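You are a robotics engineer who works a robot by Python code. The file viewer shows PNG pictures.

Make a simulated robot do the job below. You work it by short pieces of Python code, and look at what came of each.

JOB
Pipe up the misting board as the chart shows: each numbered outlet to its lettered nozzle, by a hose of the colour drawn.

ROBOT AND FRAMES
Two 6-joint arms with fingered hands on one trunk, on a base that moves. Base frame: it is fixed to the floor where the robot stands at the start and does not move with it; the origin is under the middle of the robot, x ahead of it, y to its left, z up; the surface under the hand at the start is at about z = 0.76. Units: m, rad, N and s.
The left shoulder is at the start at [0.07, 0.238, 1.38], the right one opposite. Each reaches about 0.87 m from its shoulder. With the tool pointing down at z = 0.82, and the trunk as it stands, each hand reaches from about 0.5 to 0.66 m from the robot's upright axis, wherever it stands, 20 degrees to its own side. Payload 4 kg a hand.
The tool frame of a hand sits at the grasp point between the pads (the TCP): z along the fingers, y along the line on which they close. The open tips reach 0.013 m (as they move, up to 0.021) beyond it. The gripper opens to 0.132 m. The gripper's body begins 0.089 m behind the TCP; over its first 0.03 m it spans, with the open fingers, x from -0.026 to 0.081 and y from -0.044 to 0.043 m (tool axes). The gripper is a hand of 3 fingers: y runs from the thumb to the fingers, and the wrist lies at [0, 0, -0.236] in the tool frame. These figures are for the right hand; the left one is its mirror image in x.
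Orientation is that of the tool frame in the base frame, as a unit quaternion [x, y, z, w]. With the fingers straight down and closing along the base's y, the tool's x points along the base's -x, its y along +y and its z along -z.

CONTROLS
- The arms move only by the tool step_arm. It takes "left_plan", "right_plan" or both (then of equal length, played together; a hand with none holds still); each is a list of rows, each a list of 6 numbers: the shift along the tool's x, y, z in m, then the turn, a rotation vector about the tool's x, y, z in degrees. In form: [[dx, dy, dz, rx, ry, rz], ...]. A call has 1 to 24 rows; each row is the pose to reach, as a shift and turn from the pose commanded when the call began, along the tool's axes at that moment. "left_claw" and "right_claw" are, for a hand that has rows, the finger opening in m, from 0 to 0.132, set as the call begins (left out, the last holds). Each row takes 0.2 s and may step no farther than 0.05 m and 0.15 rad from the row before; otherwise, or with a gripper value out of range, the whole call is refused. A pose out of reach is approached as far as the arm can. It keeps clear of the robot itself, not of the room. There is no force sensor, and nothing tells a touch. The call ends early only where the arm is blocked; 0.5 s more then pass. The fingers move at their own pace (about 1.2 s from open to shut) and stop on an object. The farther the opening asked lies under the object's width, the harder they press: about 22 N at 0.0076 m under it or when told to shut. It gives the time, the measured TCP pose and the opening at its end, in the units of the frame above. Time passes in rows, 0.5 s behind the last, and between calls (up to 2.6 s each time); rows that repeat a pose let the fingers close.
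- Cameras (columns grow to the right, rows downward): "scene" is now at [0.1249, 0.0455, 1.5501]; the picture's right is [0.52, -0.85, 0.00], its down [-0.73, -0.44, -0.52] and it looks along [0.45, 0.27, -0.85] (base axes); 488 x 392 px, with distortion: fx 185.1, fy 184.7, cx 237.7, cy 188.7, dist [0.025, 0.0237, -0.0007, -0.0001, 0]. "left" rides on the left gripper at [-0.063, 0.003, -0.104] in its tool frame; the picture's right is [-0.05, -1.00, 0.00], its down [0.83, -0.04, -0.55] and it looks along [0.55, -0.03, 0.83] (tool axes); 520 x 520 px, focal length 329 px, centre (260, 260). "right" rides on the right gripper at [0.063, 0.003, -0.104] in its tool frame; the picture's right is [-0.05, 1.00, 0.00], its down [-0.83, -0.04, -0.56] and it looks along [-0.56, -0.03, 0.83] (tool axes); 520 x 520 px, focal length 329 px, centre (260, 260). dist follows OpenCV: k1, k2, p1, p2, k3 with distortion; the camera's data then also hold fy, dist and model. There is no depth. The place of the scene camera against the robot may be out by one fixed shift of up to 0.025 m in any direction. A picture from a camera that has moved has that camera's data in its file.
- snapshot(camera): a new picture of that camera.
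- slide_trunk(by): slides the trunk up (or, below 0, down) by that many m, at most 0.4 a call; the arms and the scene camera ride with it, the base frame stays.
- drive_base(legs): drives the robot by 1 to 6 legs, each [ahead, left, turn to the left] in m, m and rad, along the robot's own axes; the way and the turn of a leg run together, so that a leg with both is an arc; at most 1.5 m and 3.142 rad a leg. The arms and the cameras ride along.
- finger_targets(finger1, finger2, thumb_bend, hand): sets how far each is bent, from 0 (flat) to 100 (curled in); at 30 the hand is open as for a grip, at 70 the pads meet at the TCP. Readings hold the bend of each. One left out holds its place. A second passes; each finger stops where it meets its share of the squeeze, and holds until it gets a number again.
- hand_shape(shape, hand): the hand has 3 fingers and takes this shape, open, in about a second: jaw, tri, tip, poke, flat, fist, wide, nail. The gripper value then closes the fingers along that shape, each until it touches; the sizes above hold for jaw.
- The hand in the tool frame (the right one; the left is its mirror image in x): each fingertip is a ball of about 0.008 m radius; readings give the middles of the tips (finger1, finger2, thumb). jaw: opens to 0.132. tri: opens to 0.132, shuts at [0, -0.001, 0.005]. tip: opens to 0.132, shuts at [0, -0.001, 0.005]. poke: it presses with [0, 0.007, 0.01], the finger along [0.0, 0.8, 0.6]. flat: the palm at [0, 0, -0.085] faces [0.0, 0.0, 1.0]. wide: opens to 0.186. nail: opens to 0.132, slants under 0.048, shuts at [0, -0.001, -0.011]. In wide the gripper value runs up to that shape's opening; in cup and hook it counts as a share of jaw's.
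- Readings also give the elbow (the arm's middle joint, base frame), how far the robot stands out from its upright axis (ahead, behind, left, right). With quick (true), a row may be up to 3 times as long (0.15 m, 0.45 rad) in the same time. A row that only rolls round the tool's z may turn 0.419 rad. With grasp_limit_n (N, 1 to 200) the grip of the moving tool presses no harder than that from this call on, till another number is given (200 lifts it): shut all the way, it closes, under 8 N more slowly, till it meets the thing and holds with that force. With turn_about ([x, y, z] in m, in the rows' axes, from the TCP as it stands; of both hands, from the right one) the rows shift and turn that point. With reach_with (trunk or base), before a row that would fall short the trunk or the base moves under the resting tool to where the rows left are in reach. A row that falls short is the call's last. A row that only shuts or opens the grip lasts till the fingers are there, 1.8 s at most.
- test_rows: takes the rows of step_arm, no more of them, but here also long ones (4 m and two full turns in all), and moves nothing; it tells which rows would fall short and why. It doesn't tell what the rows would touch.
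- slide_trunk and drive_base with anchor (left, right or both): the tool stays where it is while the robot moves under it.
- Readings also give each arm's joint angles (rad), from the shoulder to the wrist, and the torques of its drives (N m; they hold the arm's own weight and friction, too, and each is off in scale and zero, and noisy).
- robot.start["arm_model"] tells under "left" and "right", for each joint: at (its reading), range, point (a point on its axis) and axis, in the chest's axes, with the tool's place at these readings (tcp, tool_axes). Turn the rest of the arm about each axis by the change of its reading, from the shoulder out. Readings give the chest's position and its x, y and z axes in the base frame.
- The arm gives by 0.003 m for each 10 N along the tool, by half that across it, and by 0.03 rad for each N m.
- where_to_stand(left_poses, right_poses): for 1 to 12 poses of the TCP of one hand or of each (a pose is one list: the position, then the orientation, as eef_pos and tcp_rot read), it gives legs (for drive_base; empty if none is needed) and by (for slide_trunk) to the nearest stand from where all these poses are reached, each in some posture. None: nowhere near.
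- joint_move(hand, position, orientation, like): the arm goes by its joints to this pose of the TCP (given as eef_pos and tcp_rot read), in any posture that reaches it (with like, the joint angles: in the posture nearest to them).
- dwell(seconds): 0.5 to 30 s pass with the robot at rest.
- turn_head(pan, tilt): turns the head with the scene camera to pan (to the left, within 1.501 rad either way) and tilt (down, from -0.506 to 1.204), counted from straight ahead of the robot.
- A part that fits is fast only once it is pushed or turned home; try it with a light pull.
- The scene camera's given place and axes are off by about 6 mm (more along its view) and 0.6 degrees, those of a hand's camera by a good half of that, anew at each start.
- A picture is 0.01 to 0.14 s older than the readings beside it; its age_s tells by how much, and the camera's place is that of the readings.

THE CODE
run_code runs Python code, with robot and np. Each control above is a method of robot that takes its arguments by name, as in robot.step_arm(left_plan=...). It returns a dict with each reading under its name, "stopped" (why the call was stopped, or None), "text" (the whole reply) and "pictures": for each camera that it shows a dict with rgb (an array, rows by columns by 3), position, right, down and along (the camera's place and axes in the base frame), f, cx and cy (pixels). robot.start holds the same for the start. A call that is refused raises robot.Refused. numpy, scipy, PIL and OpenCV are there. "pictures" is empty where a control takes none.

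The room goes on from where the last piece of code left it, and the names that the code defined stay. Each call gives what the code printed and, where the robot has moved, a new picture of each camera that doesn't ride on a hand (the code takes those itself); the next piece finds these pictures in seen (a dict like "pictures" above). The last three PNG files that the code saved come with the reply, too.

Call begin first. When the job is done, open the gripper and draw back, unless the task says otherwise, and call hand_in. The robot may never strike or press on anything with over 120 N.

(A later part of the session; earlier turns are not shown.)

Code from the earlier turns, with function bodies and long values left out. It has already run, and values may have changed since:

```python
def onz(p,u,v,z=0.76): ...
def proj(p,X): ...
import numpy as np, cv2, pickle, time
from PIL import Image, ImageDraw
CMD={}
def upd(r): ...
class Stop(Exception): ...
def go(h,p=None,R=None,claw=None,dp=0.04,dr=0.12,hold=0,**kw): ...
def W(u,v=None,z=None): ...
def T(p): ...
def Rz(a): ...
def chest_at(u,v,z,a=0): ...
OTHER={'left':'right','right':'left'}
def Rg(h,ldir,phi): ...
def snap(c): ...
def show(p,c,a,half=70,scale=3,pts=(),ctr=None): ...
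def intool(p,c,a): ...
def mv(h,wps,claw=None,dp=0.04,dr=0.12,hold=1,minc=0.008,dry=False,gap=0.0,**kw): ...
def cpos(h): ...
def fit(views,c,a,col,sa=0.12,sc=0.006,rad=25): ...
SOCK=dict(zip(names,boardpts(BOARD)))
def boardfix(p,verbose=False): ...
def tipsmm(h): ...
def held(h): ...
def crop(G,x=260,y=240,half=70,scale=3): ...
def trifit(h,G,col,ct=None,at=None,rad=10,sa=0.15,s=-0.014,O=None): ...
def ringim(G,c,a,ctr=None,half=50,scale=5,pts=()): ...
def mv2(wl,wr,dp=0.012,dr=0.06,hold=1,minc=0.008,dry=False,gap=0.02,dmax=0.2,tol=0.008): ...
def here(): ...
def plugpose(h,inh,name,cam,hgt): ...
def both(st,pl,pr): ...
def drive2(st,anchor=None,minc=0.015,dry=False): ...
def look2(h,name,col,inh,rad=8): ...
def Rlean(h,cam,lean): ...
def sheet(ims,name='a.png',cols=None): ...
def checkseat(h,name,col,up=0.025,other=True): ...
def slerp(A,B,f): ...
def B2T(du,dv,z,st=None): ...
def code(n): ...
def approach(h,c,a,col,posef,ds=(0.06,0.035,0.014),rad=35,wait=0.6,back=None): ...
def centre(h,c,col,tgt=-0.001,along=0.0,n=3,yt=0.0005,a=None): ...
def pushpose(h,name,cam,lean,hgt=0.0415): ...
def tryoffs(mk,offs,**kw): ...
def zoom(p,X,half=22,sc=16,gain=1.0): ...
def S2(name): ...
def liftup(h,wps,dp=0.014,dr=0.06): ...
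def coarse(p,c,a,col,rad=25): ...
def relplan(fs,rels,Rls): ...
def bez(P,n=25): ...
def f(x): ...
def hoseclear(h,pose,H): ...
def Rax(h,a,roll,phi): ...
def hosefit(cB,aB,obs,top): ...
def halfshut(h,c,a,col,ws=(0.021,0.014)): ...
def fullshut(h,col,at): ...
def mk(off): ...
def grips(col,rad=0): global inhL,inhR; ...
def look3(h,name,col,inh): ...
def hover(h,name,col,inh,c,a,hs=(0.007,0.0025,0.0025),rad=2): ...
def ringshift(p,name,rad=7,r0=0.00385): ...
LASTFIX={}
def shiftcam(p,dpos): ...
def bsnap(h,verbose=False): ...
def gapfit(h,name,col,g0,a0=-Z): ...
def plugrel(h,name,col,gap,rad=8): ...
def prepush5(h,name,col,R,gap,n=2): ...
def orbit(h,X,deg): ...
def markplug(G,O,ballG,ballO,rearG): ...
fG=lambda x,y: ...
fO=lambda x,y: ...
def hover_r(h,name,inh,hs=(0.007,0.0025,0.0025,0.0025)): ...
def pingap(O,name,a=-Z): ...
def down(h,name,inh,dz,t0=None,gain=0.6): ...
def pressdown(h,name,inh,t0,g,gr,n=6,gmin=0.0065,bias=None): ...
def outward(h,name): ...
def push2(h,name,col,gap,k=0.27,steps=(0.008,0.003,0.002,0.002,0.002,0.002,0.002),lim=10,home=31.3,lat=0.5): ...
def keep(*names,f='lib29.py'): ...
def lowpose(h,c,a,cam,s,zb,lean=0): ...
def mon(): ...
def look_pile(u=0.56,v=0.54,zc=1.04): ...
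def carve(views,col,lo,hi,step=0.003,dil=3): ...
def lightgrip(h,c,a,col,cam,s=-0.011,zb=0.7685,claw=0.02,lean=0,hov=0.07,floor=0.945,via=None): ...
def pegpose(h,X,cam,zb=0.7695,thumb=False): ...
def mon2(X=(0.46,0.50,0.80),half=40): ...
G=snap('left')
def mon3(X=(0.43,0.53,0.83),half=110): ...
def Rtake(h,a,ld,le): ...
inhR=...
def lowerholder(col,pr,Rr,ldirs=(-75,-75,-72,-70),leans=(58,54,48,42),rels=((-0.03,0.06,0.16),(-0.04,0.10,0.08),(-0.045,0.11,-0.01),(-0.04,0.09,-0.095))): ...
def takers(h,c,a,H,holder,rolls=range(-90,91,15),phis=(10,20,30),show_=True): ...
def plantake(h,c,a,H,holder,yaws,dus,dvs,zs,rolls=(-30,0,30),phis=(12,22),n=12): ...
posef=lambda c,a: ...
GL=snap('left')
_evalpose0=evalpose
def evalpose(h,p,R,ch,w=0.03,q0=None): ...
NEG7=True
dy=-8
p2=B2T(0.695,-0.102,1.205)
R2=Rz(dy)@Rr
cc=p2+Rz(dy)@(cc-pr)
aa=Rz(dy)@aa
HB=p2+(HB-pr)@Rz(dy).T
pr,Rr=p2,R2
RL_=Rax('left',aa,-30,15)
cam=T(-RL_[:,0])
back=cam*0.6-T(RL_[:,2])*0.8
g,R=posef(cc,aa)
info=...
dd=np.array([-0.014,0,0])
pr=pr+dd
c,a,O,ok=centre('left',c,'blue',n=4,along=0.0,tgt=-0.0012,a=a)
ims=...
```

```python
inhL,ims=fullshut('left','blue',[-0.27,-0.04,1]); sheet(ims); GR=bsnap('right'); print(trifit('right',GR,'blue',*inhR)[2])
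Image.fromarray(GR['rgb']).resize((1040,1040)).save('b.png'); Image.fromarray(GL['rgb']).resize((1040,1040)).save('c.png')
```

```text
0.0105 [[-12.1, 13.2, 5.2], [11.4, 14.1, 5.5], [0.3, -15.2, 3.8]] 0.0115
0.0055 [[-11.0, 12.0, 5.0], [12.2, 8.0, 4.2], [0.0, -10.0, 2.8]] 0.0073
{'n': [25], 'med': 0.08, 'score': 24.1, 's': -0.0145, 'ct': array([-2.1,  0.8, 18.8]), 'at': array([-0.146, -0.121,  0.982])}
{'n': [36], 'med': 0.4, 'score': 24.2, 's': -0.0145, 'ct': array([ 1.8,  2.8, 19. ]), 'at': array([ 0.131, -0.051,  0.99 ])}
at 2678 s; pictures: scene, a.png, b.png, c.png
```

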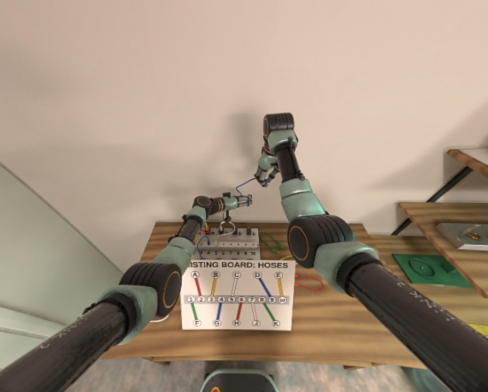

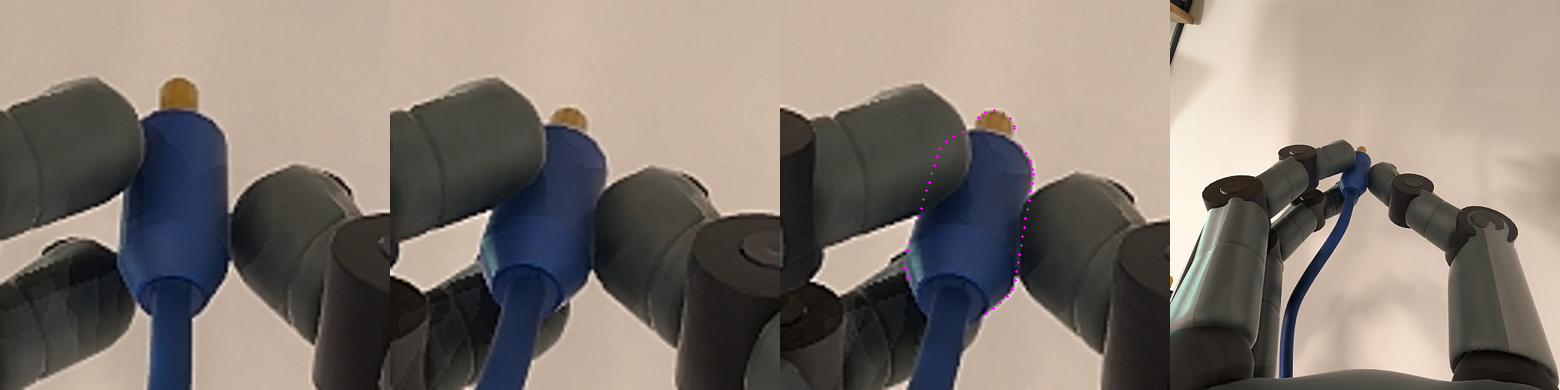

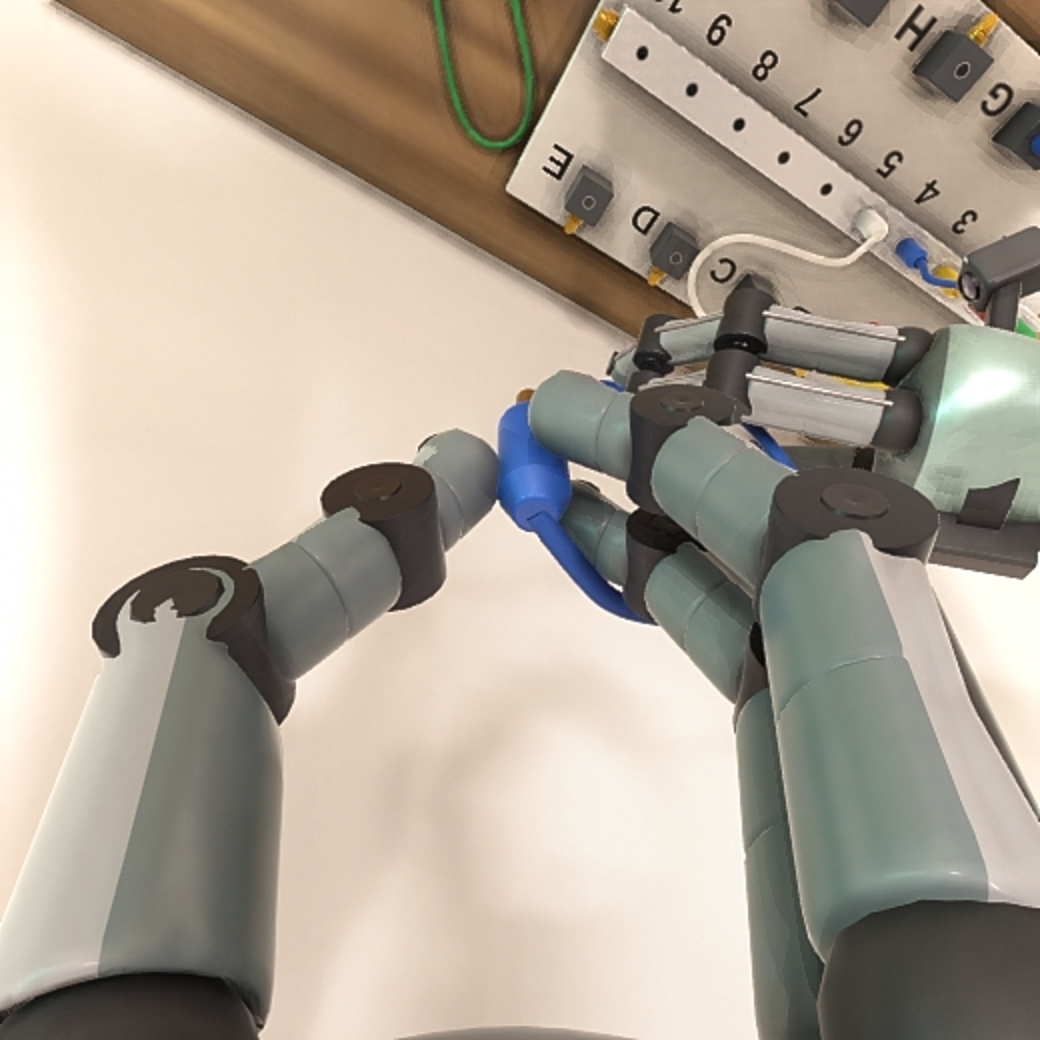

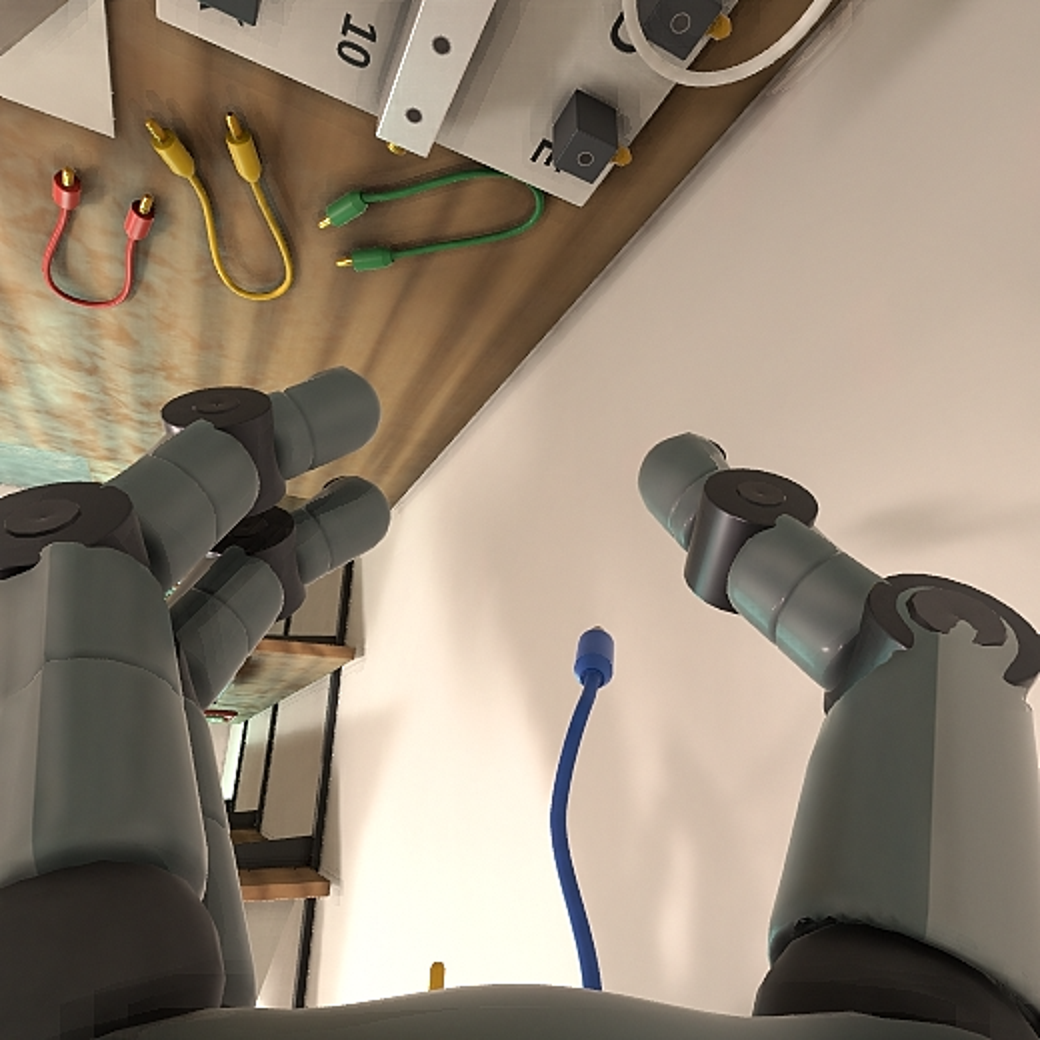

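```python
cur=np.array([(440,117),(420,131),(400,126),(378,120),(364,121),(355,126),(348,136),(347,146),(350,158)],float); cur=np.array([np.interp(np.linspace(0,8,200),np.arange(9),cur[:,k]) for k in (0,1)]).T
for px in [(315,2),(324,27),(352,39),(385,27),(410,2)]:
    zs=np.arange(0.80,0.95,0.001); X=np.array([onz(GL,*px,z) for z in zs]); d=np.linalg.norm(proj(GR,X)[:,None]-cur[None],axis=2).min(1); k=d.argmin(); print(px,T(X[k]).round(3),d[k].round(1))
NEG7=False; out=[]
for st,cam in (((0.222,0.03,1.465,0),165),((0.222,0.035,1.465,0),180),((0.222,0.04,1.465,0),150)):
    ch=chest_at(*st[:3],np.radians(st[3])); P=plugpose('left',inhL,'D',cam,0.0); both(st,P,(np.array([0.763,0.064,0.89]),Rg('right',80,58)@Rz(45))); both(st,pushpose('left','D',cam,0,0.025),(np.array([0.763,0.064,0.89]),Rg('right',80,58)@Rz(45)))
```

```text
(315, 2) [0.757 0.199 0.841] 0.2
(324, 27) [0.772 0.189 0.845] 0.2
(352, 39) [0.794 0.195 0.852] 0.1
(385, 27) [0.811 0.213 0.85 ] 4.1
(410, 2) [0.826 0.227 0.83 ] 10.7
(0.222, 0.03, 1.465, 0) True L ([0.55, -0.07, 0.0, 0.65, 0.1, -1.09, -1.84], 0.24, 0.063, 'wall') R ([0.54, -0.12, 0.0, 0.46, 1.08, -1.05, -2.73], 0.19, 0.083, 'wall') gap 0.053 d 0.137
(0.222, 0.03, 1.465, 0) True L None R ([0.54, -0.12, 0.0, 0.46, 1.08, -1.05, -2.73], 0.19, 0.083, 'wall') gap None d 0.139
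(0.222, 0.035, 1.465, 0) True L ([0.5, -0.1, 0.0, 0.73, 0.04, -1.08, -1.54], 0.21, 0.066, 'wall') R ([0.54, -0.11, 0.0, 0.47, 1.08, -1.06, -2.73], 0.2, 0.083, 'wall') gap 0.05 d 0.137
(0.222, 0.035, 1.465, 0) True L None R ([0.54, -0.11, 0.0, 0.47, 1.08, -1.06, -2.73], 0.2, 0.083, 'wall') gap None d 0.139
(0.222, 0.04, 1.465, 0) True L ([0.64, -0.08, 0.0, 0.51, 0.13, -1.07, -2.11], 0.26, 0.053, 'wall') R ([0.53, -0.11, 0.0, 0.48, 1.08, -1.07, -2.73], 0.2, 0.083, 'wall') gap 0.053 d 0.137
(0.222, 0.04, 1.465, 0) True L None R ([0.53, -0.11, 0.0, 0.48, 1.08, -1.07, -2.73], 0.2, 0.083, 'wall') gap None d 0.139
at 2678 s; pictures: none, as the robot has not moved
```

```python
ST=(0.222,0.022,1.45,0); CAM_=162; PRw=(np.array([0.763,0.064,0.89]),Rg('right',80,58)@Rz(45)); PLg=plugpose('left',inhL,'D',CAM_,0.0); sv=np.array([0,-0.05,0.012])
both(ST,PLg,PRw); both(ST,(PLg[0]+sv,PLg[1]),(PRw[0]+sv,PRw[1])); both(ST,pushpose('left','D',CAM_,0,0.022),PRw)
sh=np.array([here()[0]-ST[0],here()[1]-ST[1],here()[2]-ST[2]]); pl0,pr0=cpos('left'),cpos('right'); Rl0,Rr0=CMD['left'][1],CMD['right'][1]
def mk(off):
    l=PLg[0]+sh+off; r=PRw[0]+sh+off
    return [(pl0+(l-pl0)*0.35,slerp(Rl0,PLg[1],0.35)),(l,PLg[1])],[(pr0+(r-pr0)*0.45,slerp(Rr0,PRw[1],0.35)),(r,PRw[1])]
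wl,wr=tryoffs(mk,[(0.07,-0.02,0.15),(0.09,-0.03,0.15),(0.09,-0.02,0.17)],dmax=0.2); print(wl[-1][0],wr[-1][0])
mv2(wl[:1],wr[:1],dp=0.01,dr=0.05,hold=0); ims=grips('blue',rad=6)
mv2(wl[1:],wr[1:],dp=0.01,dr=0.05,hold=1); ims+=grips('blue',rad=6); sheet(ims,cols=2)
```

```text
(0.222, 0.022, 1.45, 0) True L ([0.52, -0.06, 0.0, 0.75, 0.12, -1.17, -1.9], 0.25, 0.061, 'wall') R ([0.47, -0.14, 0.0, 0.63, 1.01, -1.09, -2.63], 0.15, 0.083, 'wall') gap 0.053 d 0.137
(0.222, 0.022, 1.45, 0) True L ([0.52, -0.15, 0.0, 0.78, 0.03, -1.2, -1.83], 0.16, 0.061, 'wall') R ([0.41, -0.06, 0.0, 0.79, 1.04, -1.2, -2.57], 0.22, 0.083, 'wall') gap 0.053 d 0.137
(0.222, 0.022, 1.45, 0) True L ([0.75, -0.11, 0.0, 0.33, -0.09, -1.09, -1.77], 0.18, 0.041, 'wall') R ([0.47, -0.14, 0.0, 0.63, 1.01, -1.09, -2.63], 0.15, 0.083, 'wall') gap 0.051 d 0.141
left err 0.0000 margin 0.18 clear 0.081 wall q [ 0.7  -0.09  0.    0.95  0.08 -1.54 -1.82]
right err 0.0000 margin 0.12 clear 0.092 chart q [ 0.54 -0.13  0.    1.03  0.88 -1.37 -2.22]
gap 0.042 max dist 0.157 rows 20
[0.7033 0.3089 1.0229] [0.673  0.1855 1.0752]
left 21.4 [-1.4  1.2 18.3] [-0.105 -0.034  0.994] -0.0138 [ 10.7   9.6 -12.2]
right 19.6 [ 1.6  2.7 18.7] [ 0.121 -0.064  0.991] -0.0141 [  9.   10.7 -11.8]
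left 15.5 [-1.5  2.  17.2] [-0.119 -0.024  0.993] -0.0128 [ 10.8  10.2 -12. ]
right 24.6 [ 1.4  2.9 19. ] [ 0.104 -0.049  0.993] -0.0145 [  9.   10.7 -11.8]
at 2687 s; pictures: scene, a.png
```

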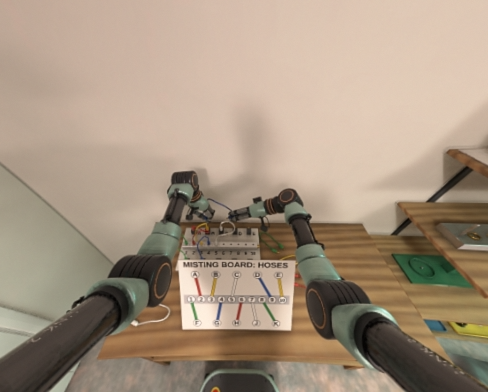

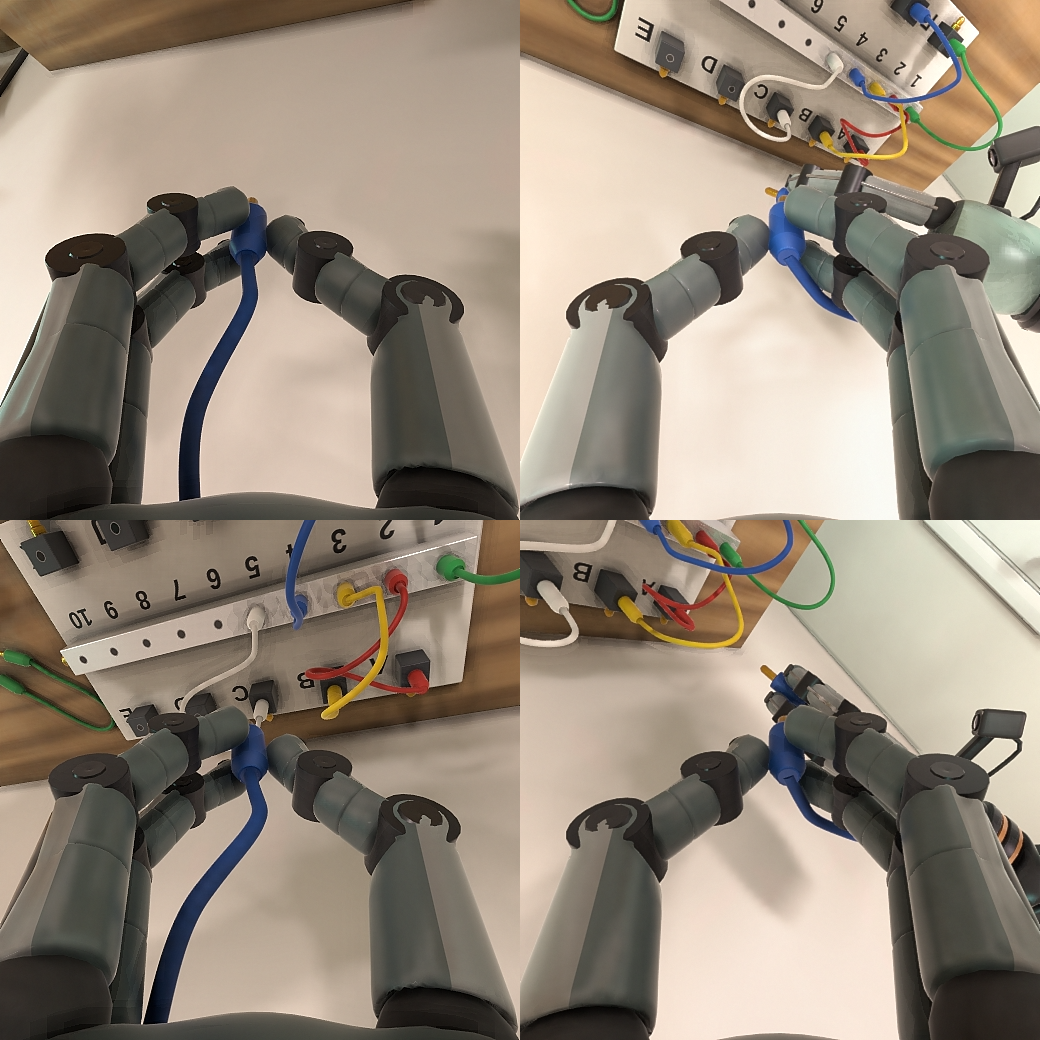

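```python
drive2((0.142,-0.005,1.465,0)); print(cpos('left'),cpos('right'))
PLg=plugpose('left',inhL,'D',CAM_,0.0)
def pair(d,**kw): return mv2([(PLg[0]+d,PLg[1])],[(PRw[0]+d,PRw[1])],**kw)
pair(np.array([-0.008,-0.05,0.12]),dp=0.012,dr=0.04,hold=0); drive2((0.185,0.008,1.455,0),anchor='both')
pair(np.array([-0.004,-0.05,0.05]),dp=0.012,dr=0.04,hold=0); drive2(ST,anchor='both')
TARGET='D'; G=bsnap('left'); O=bsnap('right'); c,a,info=trifit('left',G,'blue',*inhL,rad=0,O=O); print(info,a,G['holes'],O['holes']); inhL=intool(G,c,a)
sheet([Image.fromarray(G['rgb']),Image.fromarray(O['rgb']),ringim(O,c,a,half=36,scale=7),ringim(G,c,a,half=52,scale=5)],cols=2); print(trifit('right',O,'blue',*inhR)[2])
```

```text
at [ 0.142 -0.007  1.466 -0.516]
[0.7849 0.1397 1.004 ] [0.7548 0.0184 1.0548]
at [0.188 0.007 1.457 0.   ]
order turn fails reach left [ 0.5  -0.2   0.    0.92 -0.13 -1.32 -1.77] 0.068
order move fails reach left [ 0.5  -0.2   0.    0.92 -0.13 -1.32 -1.77] 0.068
Traceback (most recent call last):
  File "code526", line 5, in <module>
    pair(np.array([-0.004,-0.05,0.05]),dp=0.012,dr=0.04,hold=0); drive2(ST,anchor='both')
                                                                 ~~~~~~^^^^^^^^^^^^^^^^^^
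Stop: drive refused
at 2698 s; pictures: scene
```

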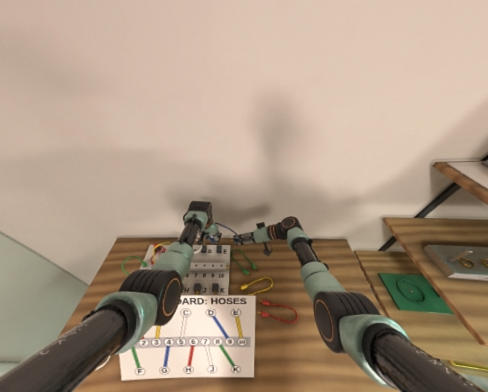

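```python
ST=(0.218,0.005,1.452,0); PRw=(PRw[0]+[0,-0.006,0],PRw[1]); both(ST,PLg,PRw); both(ST,(PLg[0]+sv,PLg[1]),(PRw[0]+sv,PRw[1])); drive2(ST,anchor='both')
TARGET='D'; G=bsnap('left'); O=bsnap('right'); c,a,info=trifit('left',G,'blue',*inhL,rad=0,O=O); print(info,a,G['holes'],O['holes']); inhL=intool(G,c,a)
sheet([Image.fromarray(G['rgb']),Image.fromarray(O['rgb']),ringim(O,c,a,half=36,scale=7),ringim(G,c,a,half=52,scale=5)],cols=2); print(trifit('right',O,'blue',*inhR)[2])
```

```text
(0.218, 0.005, 1.452, 0) True L ([0.54, -0.07, 0.0, 0.72, -0.0, -1.15, -1.85], 0.24, 0.062, 'wall') R ([0.52, -0.16, 0.0, 0.53, 1.02, -1.05, -2.66], 0.15, 0.083, 'wall') gap 0.054 d 0.143
(0.218, 0.005, 1.452, 0) True L ([0.54, -0.16, 0.0, 0.74, -0.09, -1.18, -1.78], 0.15, 0.062, 'wall') R ([0.44, -0.08, 0.0, 0.73, 1.03, -1.17, -2.59], 0.21, 0.083, 'wall') gap 0.054 d 0.143
at [0.214 0.006 1.452 0.057]
{'n': [43, 21], 'med': 0.29, 'score': 48.2, 's': -0.0143, 'ct': array([-0.8,  2.7, 18.8]), 'at': array([-0.052,  0.073,  0.996])} [ 0.0345 -0.1131 -0.993 ] ['D', 'E'] ['6', '7', 'D', 'E']
{'n': [21], 'med': 0.24, 'score': 15.8, 's': -0.0153, 'ct': array([ 0.8,  2.9, 19.8]), 'at': array([ 0.057, -0.023,  0.998])}
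at 2700 s; pictures: scene, a.png
```

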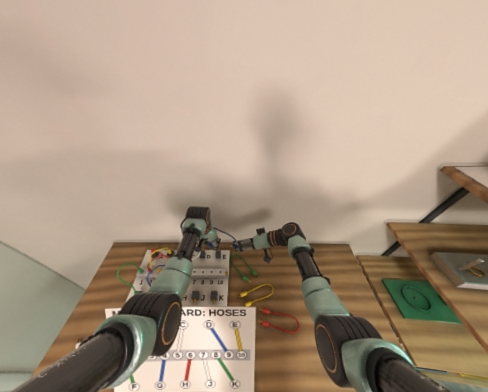

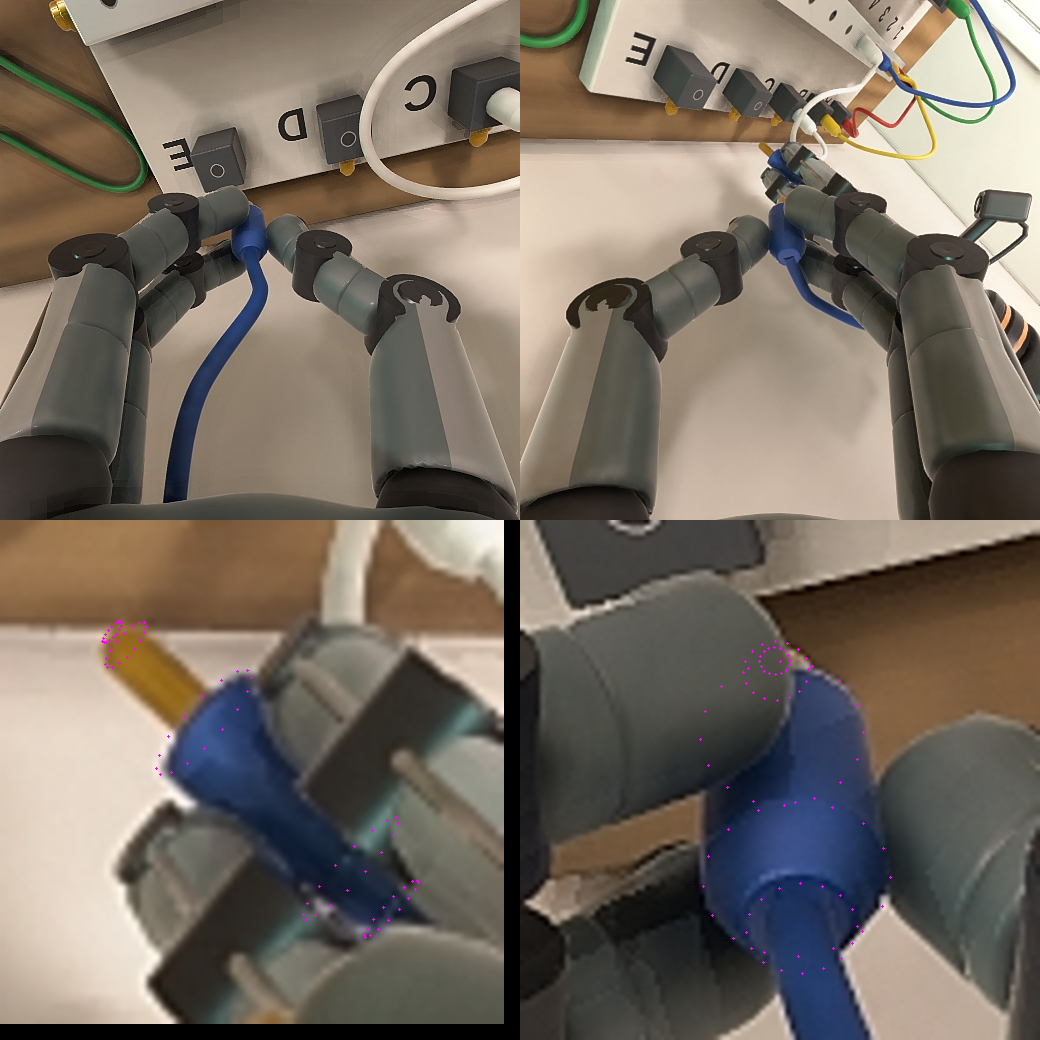

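```python
PLg=plugpose('left',inhL,'D',CAM_,0.0); ims=[]
for d in ([-0.002,-0.042,0.012],[0,-0.02,0.011],[0,0,0.011]):
    if not pair(np.array(d),dry=True,minc=0.003): break
    pair(np.array(d),dp=0.006,dr=0.03,hold=2,minc=0.003); G=bsnap('left'); O=bsnap('right'); c,a,info=trifit('left',G,'blue',*inhL,rad=0,O=O); print(((c+0.0138*a-SOCK['D'])*1000).round(1),a.round(2),info['score'],info['at'],G['holes'],O['holes'])
    ims+=[crop(G,280,200,180,1.4),zoom(O,SOCK['D']+[0,0,0.03],half=63,sc=4)]
sheet(ims[::2]+ims[1::2],cols=max(1,len(ims)//2))
```

```text
left err 0.0000 margin 0.12 clear 0.060 wall q [ 0.59 -0.19  0.    0.67 -0.23 -1.21 -1.7 ]
right err 0.0000 margin 0.17 clear 0.086 wall q [ 0.43 -0.09  0.    0.74  1.02 -1.17 -2.58]
gap 0.049 max dist 0.141 rows 4
[ -0.5 -43.7  10.2] [-0.01  0.05 -1.  ] 48.7 [-0.079  0.03   0.996] ['D'] ['6', '7', '8', '9', 'D', 'E']
left err 0.0000 margin 0.15 clear 0.058 wall q [ 0.58 -0.15  0.    0.7  -0.2  -1.22 -1.74]
right err 0.0000 margin 0.16 clear 0.084 wall q [ 0.46 -0.13  0.    0.7   1.   -1.13 -2.59]
gap 0.051 max dist 0.141 rows 2
[  0.3 -22.7  10.2] [ 0.01 -0.01 -1.  ] 41.9 [-0.042  0.079  0.996] ['arc'] ['6', '7', '8', 'D', 'E']
left err 0.0000 margin 0.18 clear 0.058 wall q [ 0.56 -0.12  0.    0.73 -0.17 -1.23 -1.77]
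right err 0.0000 margin 0.13 clear 0.084 wall q [ 0.47 -0.16  0.    0.66  0.98 -1.1  -2.59]
gap 0.051 max dist 0.141 rows 2
[ 1.  -3.   9.8] [-0.01  0.03 -1.  ] 46.3 [-0.073  0.046  0.996] [] ['6', '7', 'D', 'E']
at 2705 s; pictures: scene, a.png
```

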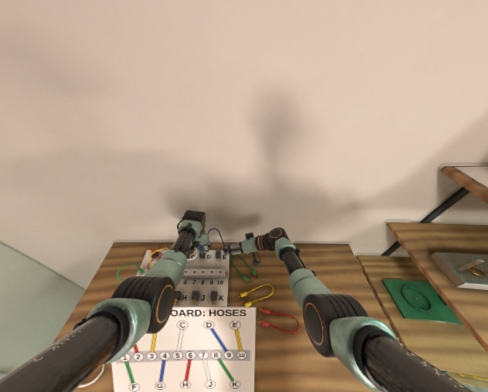

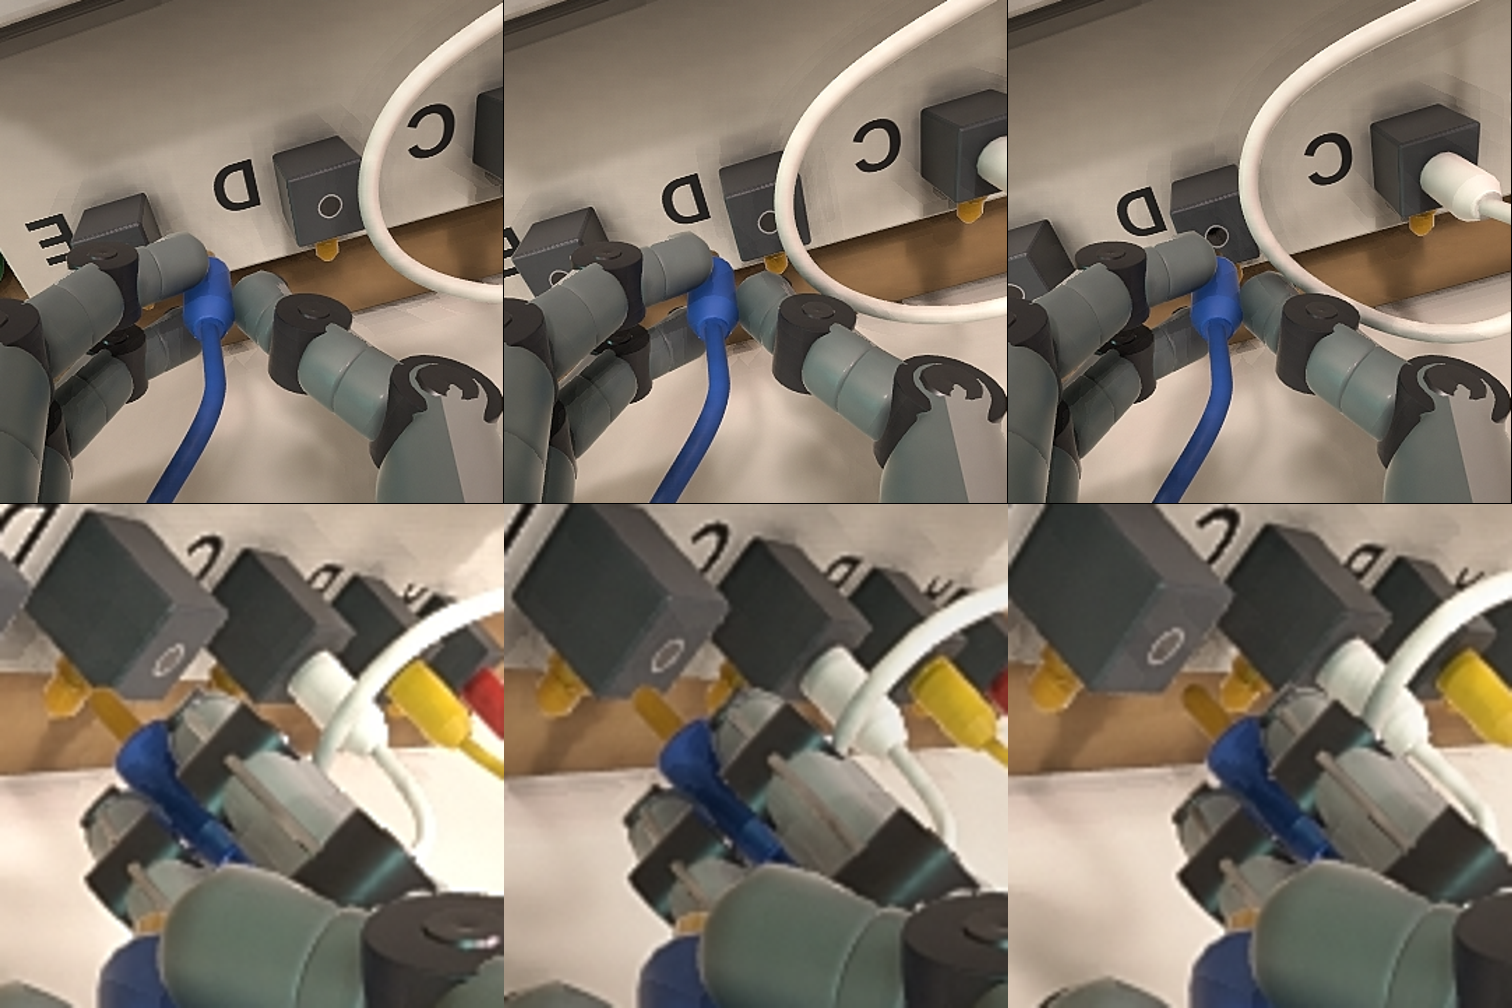

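```python
LASTFIX.clear(); c,a,inh2,ims,O,G=look3('left','D','blue',inhL); print(G['holes'],O['holes'],LASTFIX['left'][2] if 'left' in LASTFIX else None); c,a,inh2,ims2,O,G=look2('left','D','blue',inh2,rad=3); sheet(ims+ims2,cols=4)
```

```text
tip [ 1.2 -2.1  9.5] tilt 0.7 [-0.     0.012 -1.   ] inh [-0.9  2.5 19.9] [-0.06  0.06  1.  ] t-cmd [ 1.1 -2.5 -0.4] 47.4 1 4
['arc'] ['6', '7', 'D', 'E'] [ 0.0012 -0.001   0.0008]
tip [ 1.4 -1.8  9. ] tilt 1.9 inh [-0.6  2.4 20.4] [-0.08  0.05  1.  ] t-cmd [ 1.1 -2.5 -0.4] 49.4 [-0.1  0.1  0.  -0.1 -1.  -0.2] 1 4
at 2705 s; pictures: a.png
```

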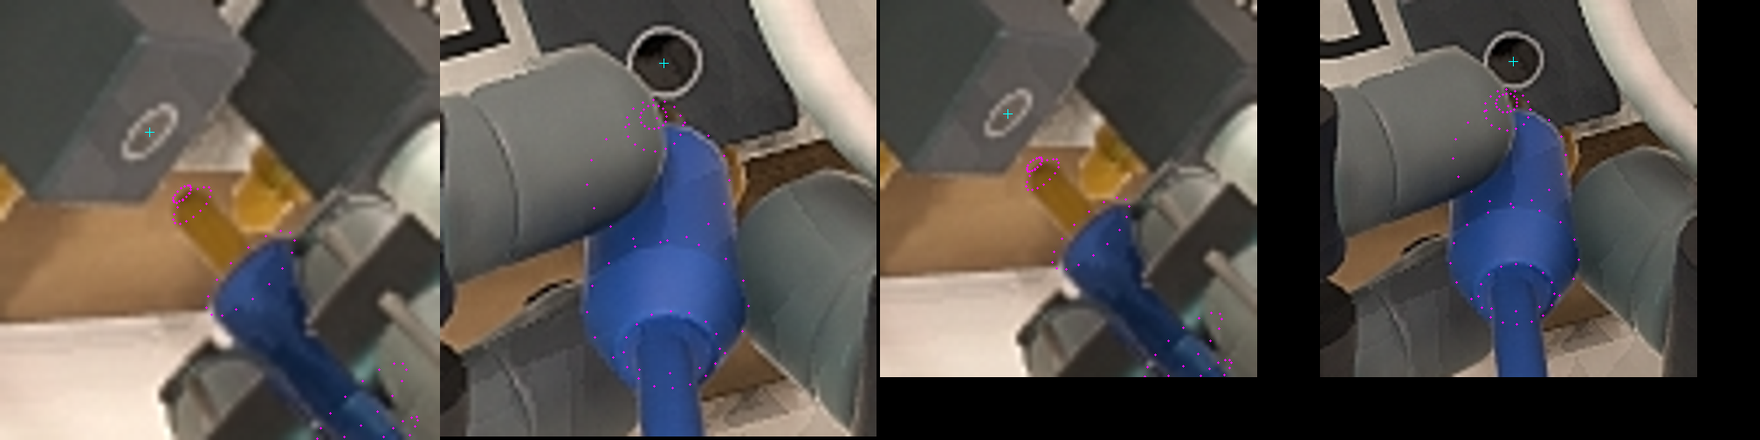

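```python
def bsnap(h,verbose=False):
    raw=snap(h); p=boardfix(raw,verbose)
    if TARGET is None: return p
    X=W(SOCK[TARGET]); uv=proj(p,X)[0]
    if not(15<uv[0]<505 and 15<uv[1]<505) or TARGET in p['holes'] or len(p['holes'])>=2: return p
    s,d=ringshift(p,TARGET,rad=7)
    if s<560 or np.abs(d).max()>=7: return p
    z=(X-p['position'])@p['along']; p=shiftcam(p,-(d[0]*p['right']+d[1]*p['down'])*z/p['f']); p['holes']=p['holes']+['arc']; return p
c,a,inhL,ims=hover('left','D','blue',inh2,c,a,hs=(0.005,0.0025,0.0025,0.0025)); sheet(ims)
```

```text
tip [-0.4 -0.2  5.2] tilt 2.3 inh [-0.9  2.4 19.8] [-0.08  0.04  1.  ] t-cmd [ 1.1 -2.9 -0.8] 46.7 [ 0.1 -0.1 -0.   0.1 -1.2 -0.1] 1 4
tip [ 0.4 -0.5  2.8] tilt 2.5 inh [-0.9  2.5 19.8] [-0.09  0.05  0.99] t-cmd [ 1.7 -3.3 -0.5] 48.8 [ 0.1 -0.1  0.   0.1 -1.1 -0.2] 1 4
at 2706 s; pictures: scene, a.png
```

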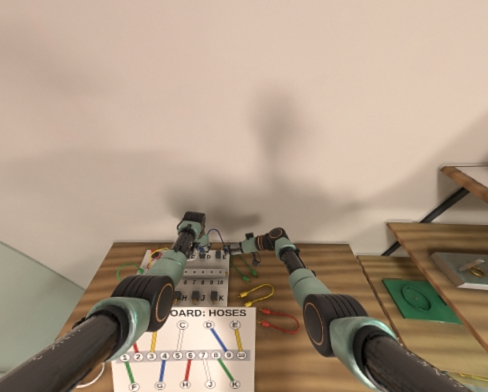

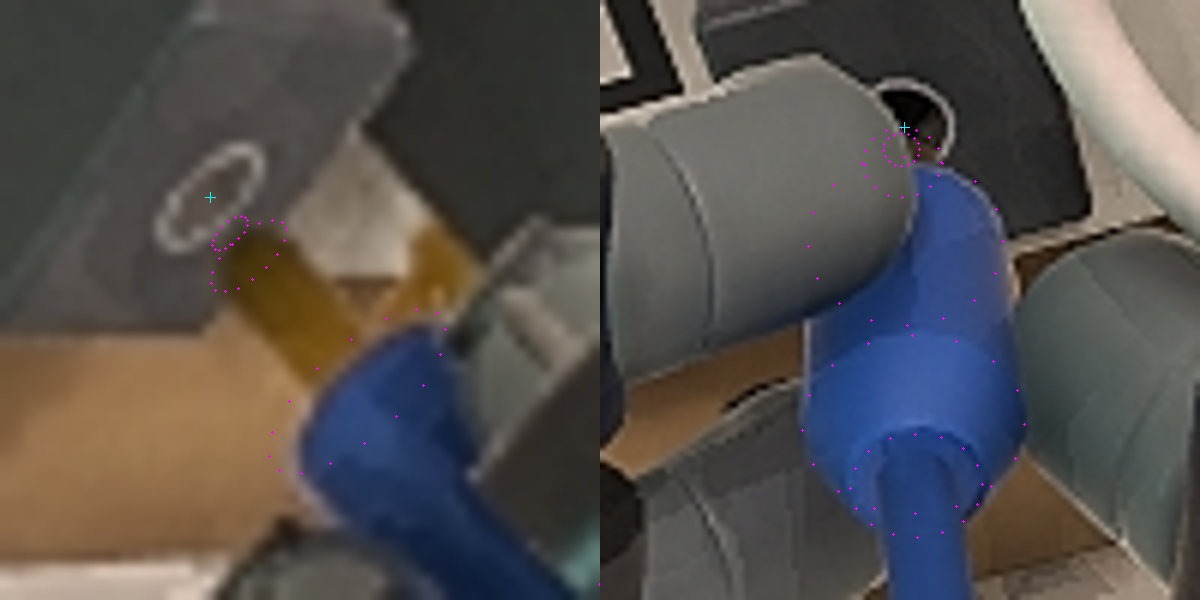

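```python
def insert(h,name,inh,first=(0.0045,0.002,0.0015),t0=None,gmin=0.0062,n=6):
    ims=[]; g0=pingap(bsnap(OTHER[h]),name)[0]; print('start %.1f'%(g0*1000))
    for dz in first:
        gp=g0; g0,gr,im=down(h,name,inh,dz,t0); ims=im
        if g0<0.0112 or gp-g0<0.0005: break
    if g0>0.013: sheet(ims); raise Stop('not in')
    go(h,claw=0.0022,hold=2,grasp_limit_n=11); print('firm',tipsmm(h)); stall=0
    for k in range(n):
        gp=g0; g0,gr,im=down(h,name,inh,0.0017,t0); ims=ims[:2]+ims[2:][-4:]+im; stall=stall+1 if gp-g0<0.0005 else 0
        if g0<gmin or stall>=2 or held(h)<0.014 or gr<-0.001: break
    return g0,ims
g,ims=insert('left','D',inhL); sheet(ims,cols=4)
```

```text
start 18.7
gap 13.5 (0.74) rigid [ 0.7  3.2 11.6] tq 5.97 [ 10.8  10.2 -12. ] []
gap 11.7 (0.72) rigid [ 0.3 -0.7  9.7] tq 5.3 [ 11.   10.2 -12. ] ['arc']
gap 10.7 (0.72) rigid [-0.5 -0.9  9.1] tq 5.2 [ 11.   10.2 -12. ] ['arc']
firm [[-11.9, 10.0, 5.2], [11.5, 8.5, 5.0], [0.3, -10.6, 4.4]]
gap 9.7 (0.71) rigid [0.9 2.4 7.3] tq 5.42 [10.   8.2 -8.9] []
gap 8.9 (0.70) rigid [0.3 1.4 6.8] tq 4.24 [10.   8.2 -8.9] []
gap 6.7 (0.67) rigid [0.1 2.8 5.9] tq 5.36 [10.   8.2 -8.9] []
gap 5.9 (0.62) rigid [1.1 1.5 3.7] tq 4.09 [10.   8.2 -8.9] []
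at 2713 s; pictures: scene, a.png
```

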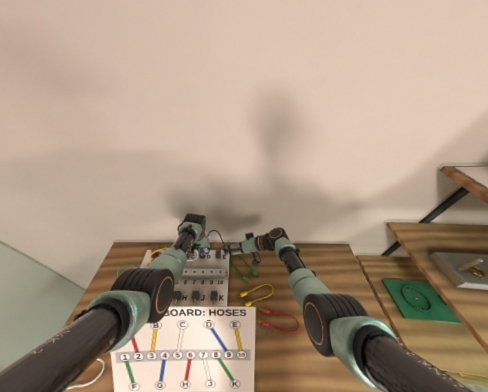

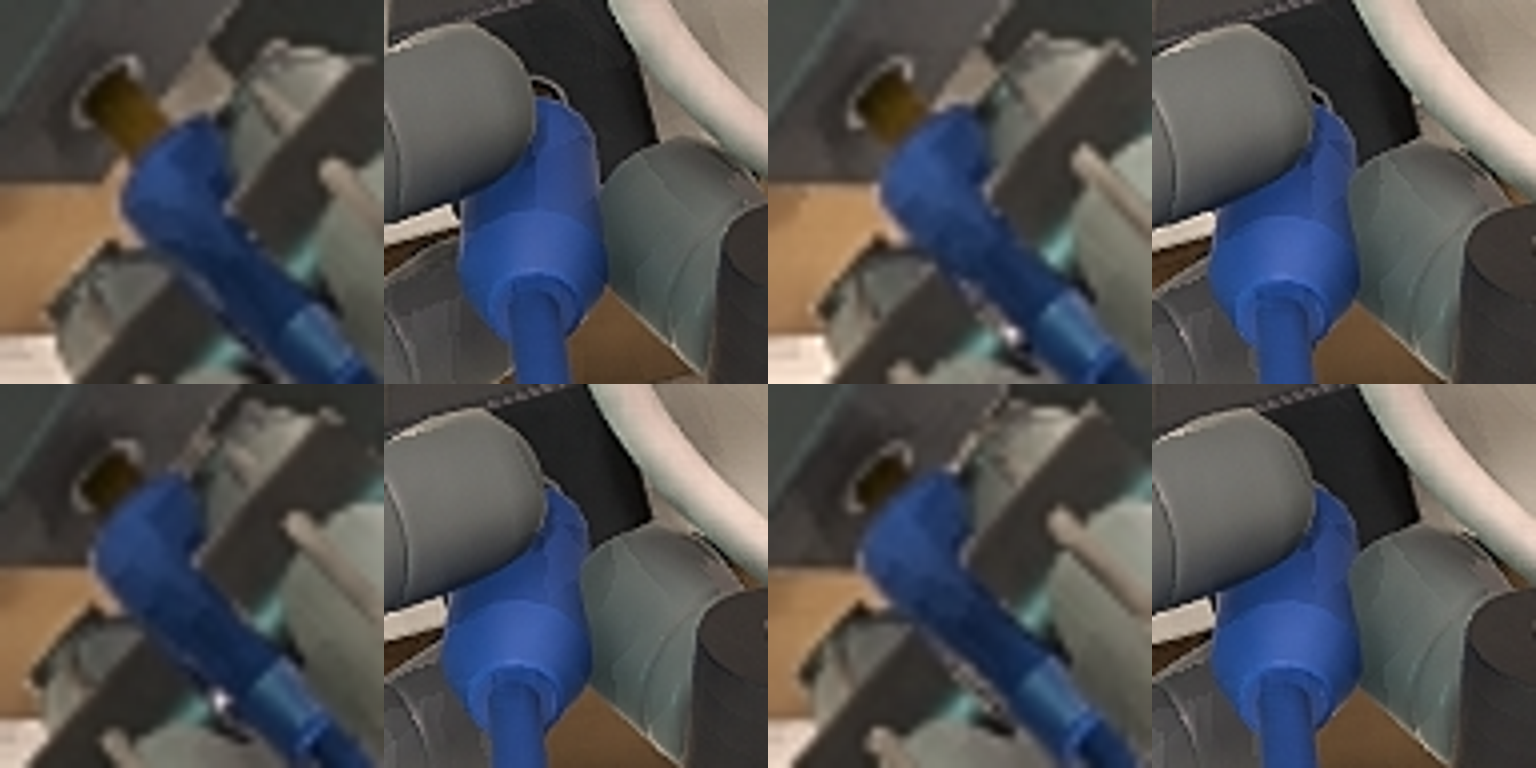

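```python
TARGET=None
mv('left',[(cpos('left')+[0,0,0.0012],None)],dp=0.002,hold=1,minc=0.003); go('left',claw=0.02,hold=2,grasp_limit_n=200); ims=[crop(snap('left'),290,210,130,2)]
mv('left',[(cpos('left')+[0,0,0.016],None)],dp=0.006,hold=1,minc=0.003); ims.append(crop(snap('left'),290,210,130,2))
both((*here()[:2],1.44,0),pushpose('left','D',160,0,0.022),(cpos('right'),CMD['right'][1]))
drive2((*here()[:2],1.44,here()[3]),anchor='both')
im=prepush5('left','D','blue',Rlean('left',160,0),0.005); O=bsnap('right'); sheet(ims+[crop(snap('left'),290,210,130,2),zoom(O,SOCK['D']+[0,0,0.025],half=52,sc=5)],cols=4)
```

```text
(np.float64(0.2141032766993543), np.float64(0.006128368999963625), 1.44, 0) True L ([0.76, -0.09, 0.0, 0.37, -0.07, -1.13, -1.83], 0.22, 0.041, 'wall') R ([0.46, -0.16, 0.0, 0.72, 0.96, -1.12, -2.54], 0.13, 0.083, 'wall') gap 0.06 d 0.151
at [0.214 0.006 1.442 0.057]
off [ 1.   1.2 -1.1] 38.4
off [-1.1  0.4  0.9] 32.4
off [0.8 0.4 0.2] 36.2
tips [[-12.1, 6.0, 4.0], [12.3, 6.8, 3.8], [-0.7, -6.5, 3.1]]
at 2721 s; pictures: scene, a.png
```

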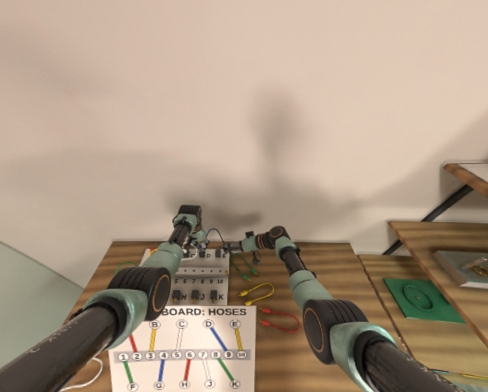

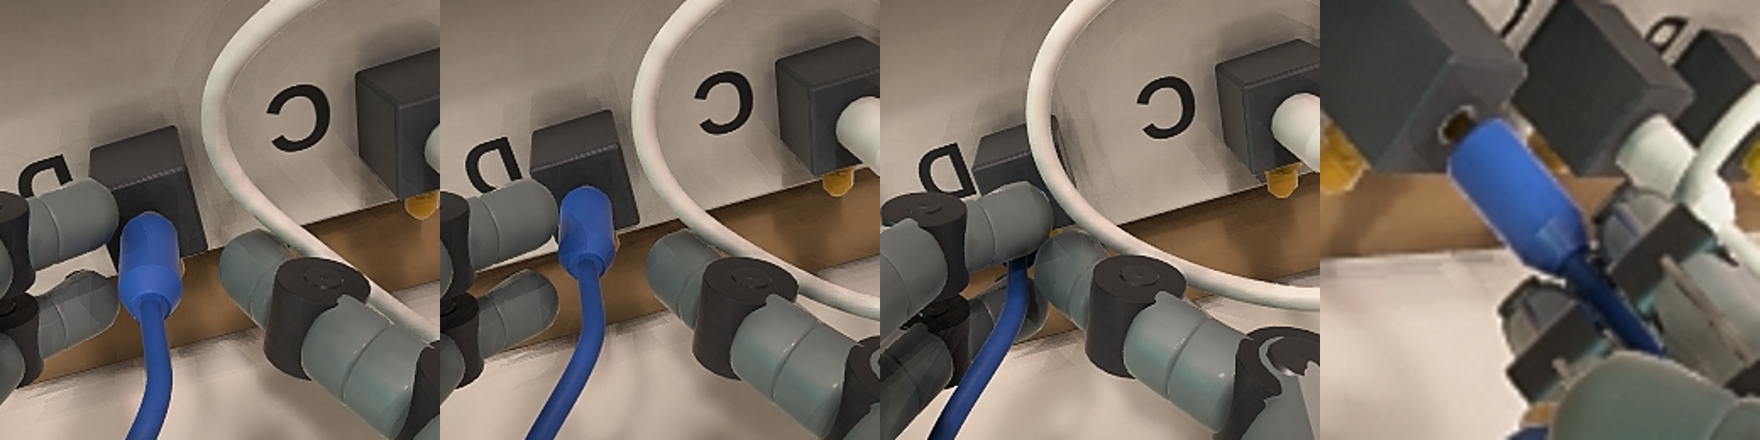

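```python
ims=push2('left','D','blue',0.005,k=0.35); im,G,O=checkseat('left','D','blue',up=0.012); sheet(ims+[i.resize((384,384)) for i in im],cols=4)
```

```text
tool [-0.8  0.7 37.3] defl [0.3 0.5 0.7] dtq 3.8 [ 6.  7. -8.] gap 5.8 [41]
 tool [ 0.6  0.  36.5] defl [2.3 0.1 2.9] dtq 3.9 [ 6.  7. -8.] gap 4.9 [41]
 tool [-1.2 -0.  35.7] defl [ 1.5 -0.   4.1] dtq 5.7 [ 5.  5. -8.] gap 4.1 [41]
 tool [-0.9 -0.3 33.3] defl [ 1.9 -0.4  3.7] dtq 5.7 [ 5.  6. -6.] gap 0.8 [41]
 tool [-0.3  1.4 31.9] defl [2.7 1.  4.3] dtq 6.8 [ 5.  6. -6.] gap -0.1 [41]
seat left [-0.  -0.1  0.7] [44]
seat right [-0.2  0.   0. ] [40]
at 2730 s; pictures: scene, a.png
```

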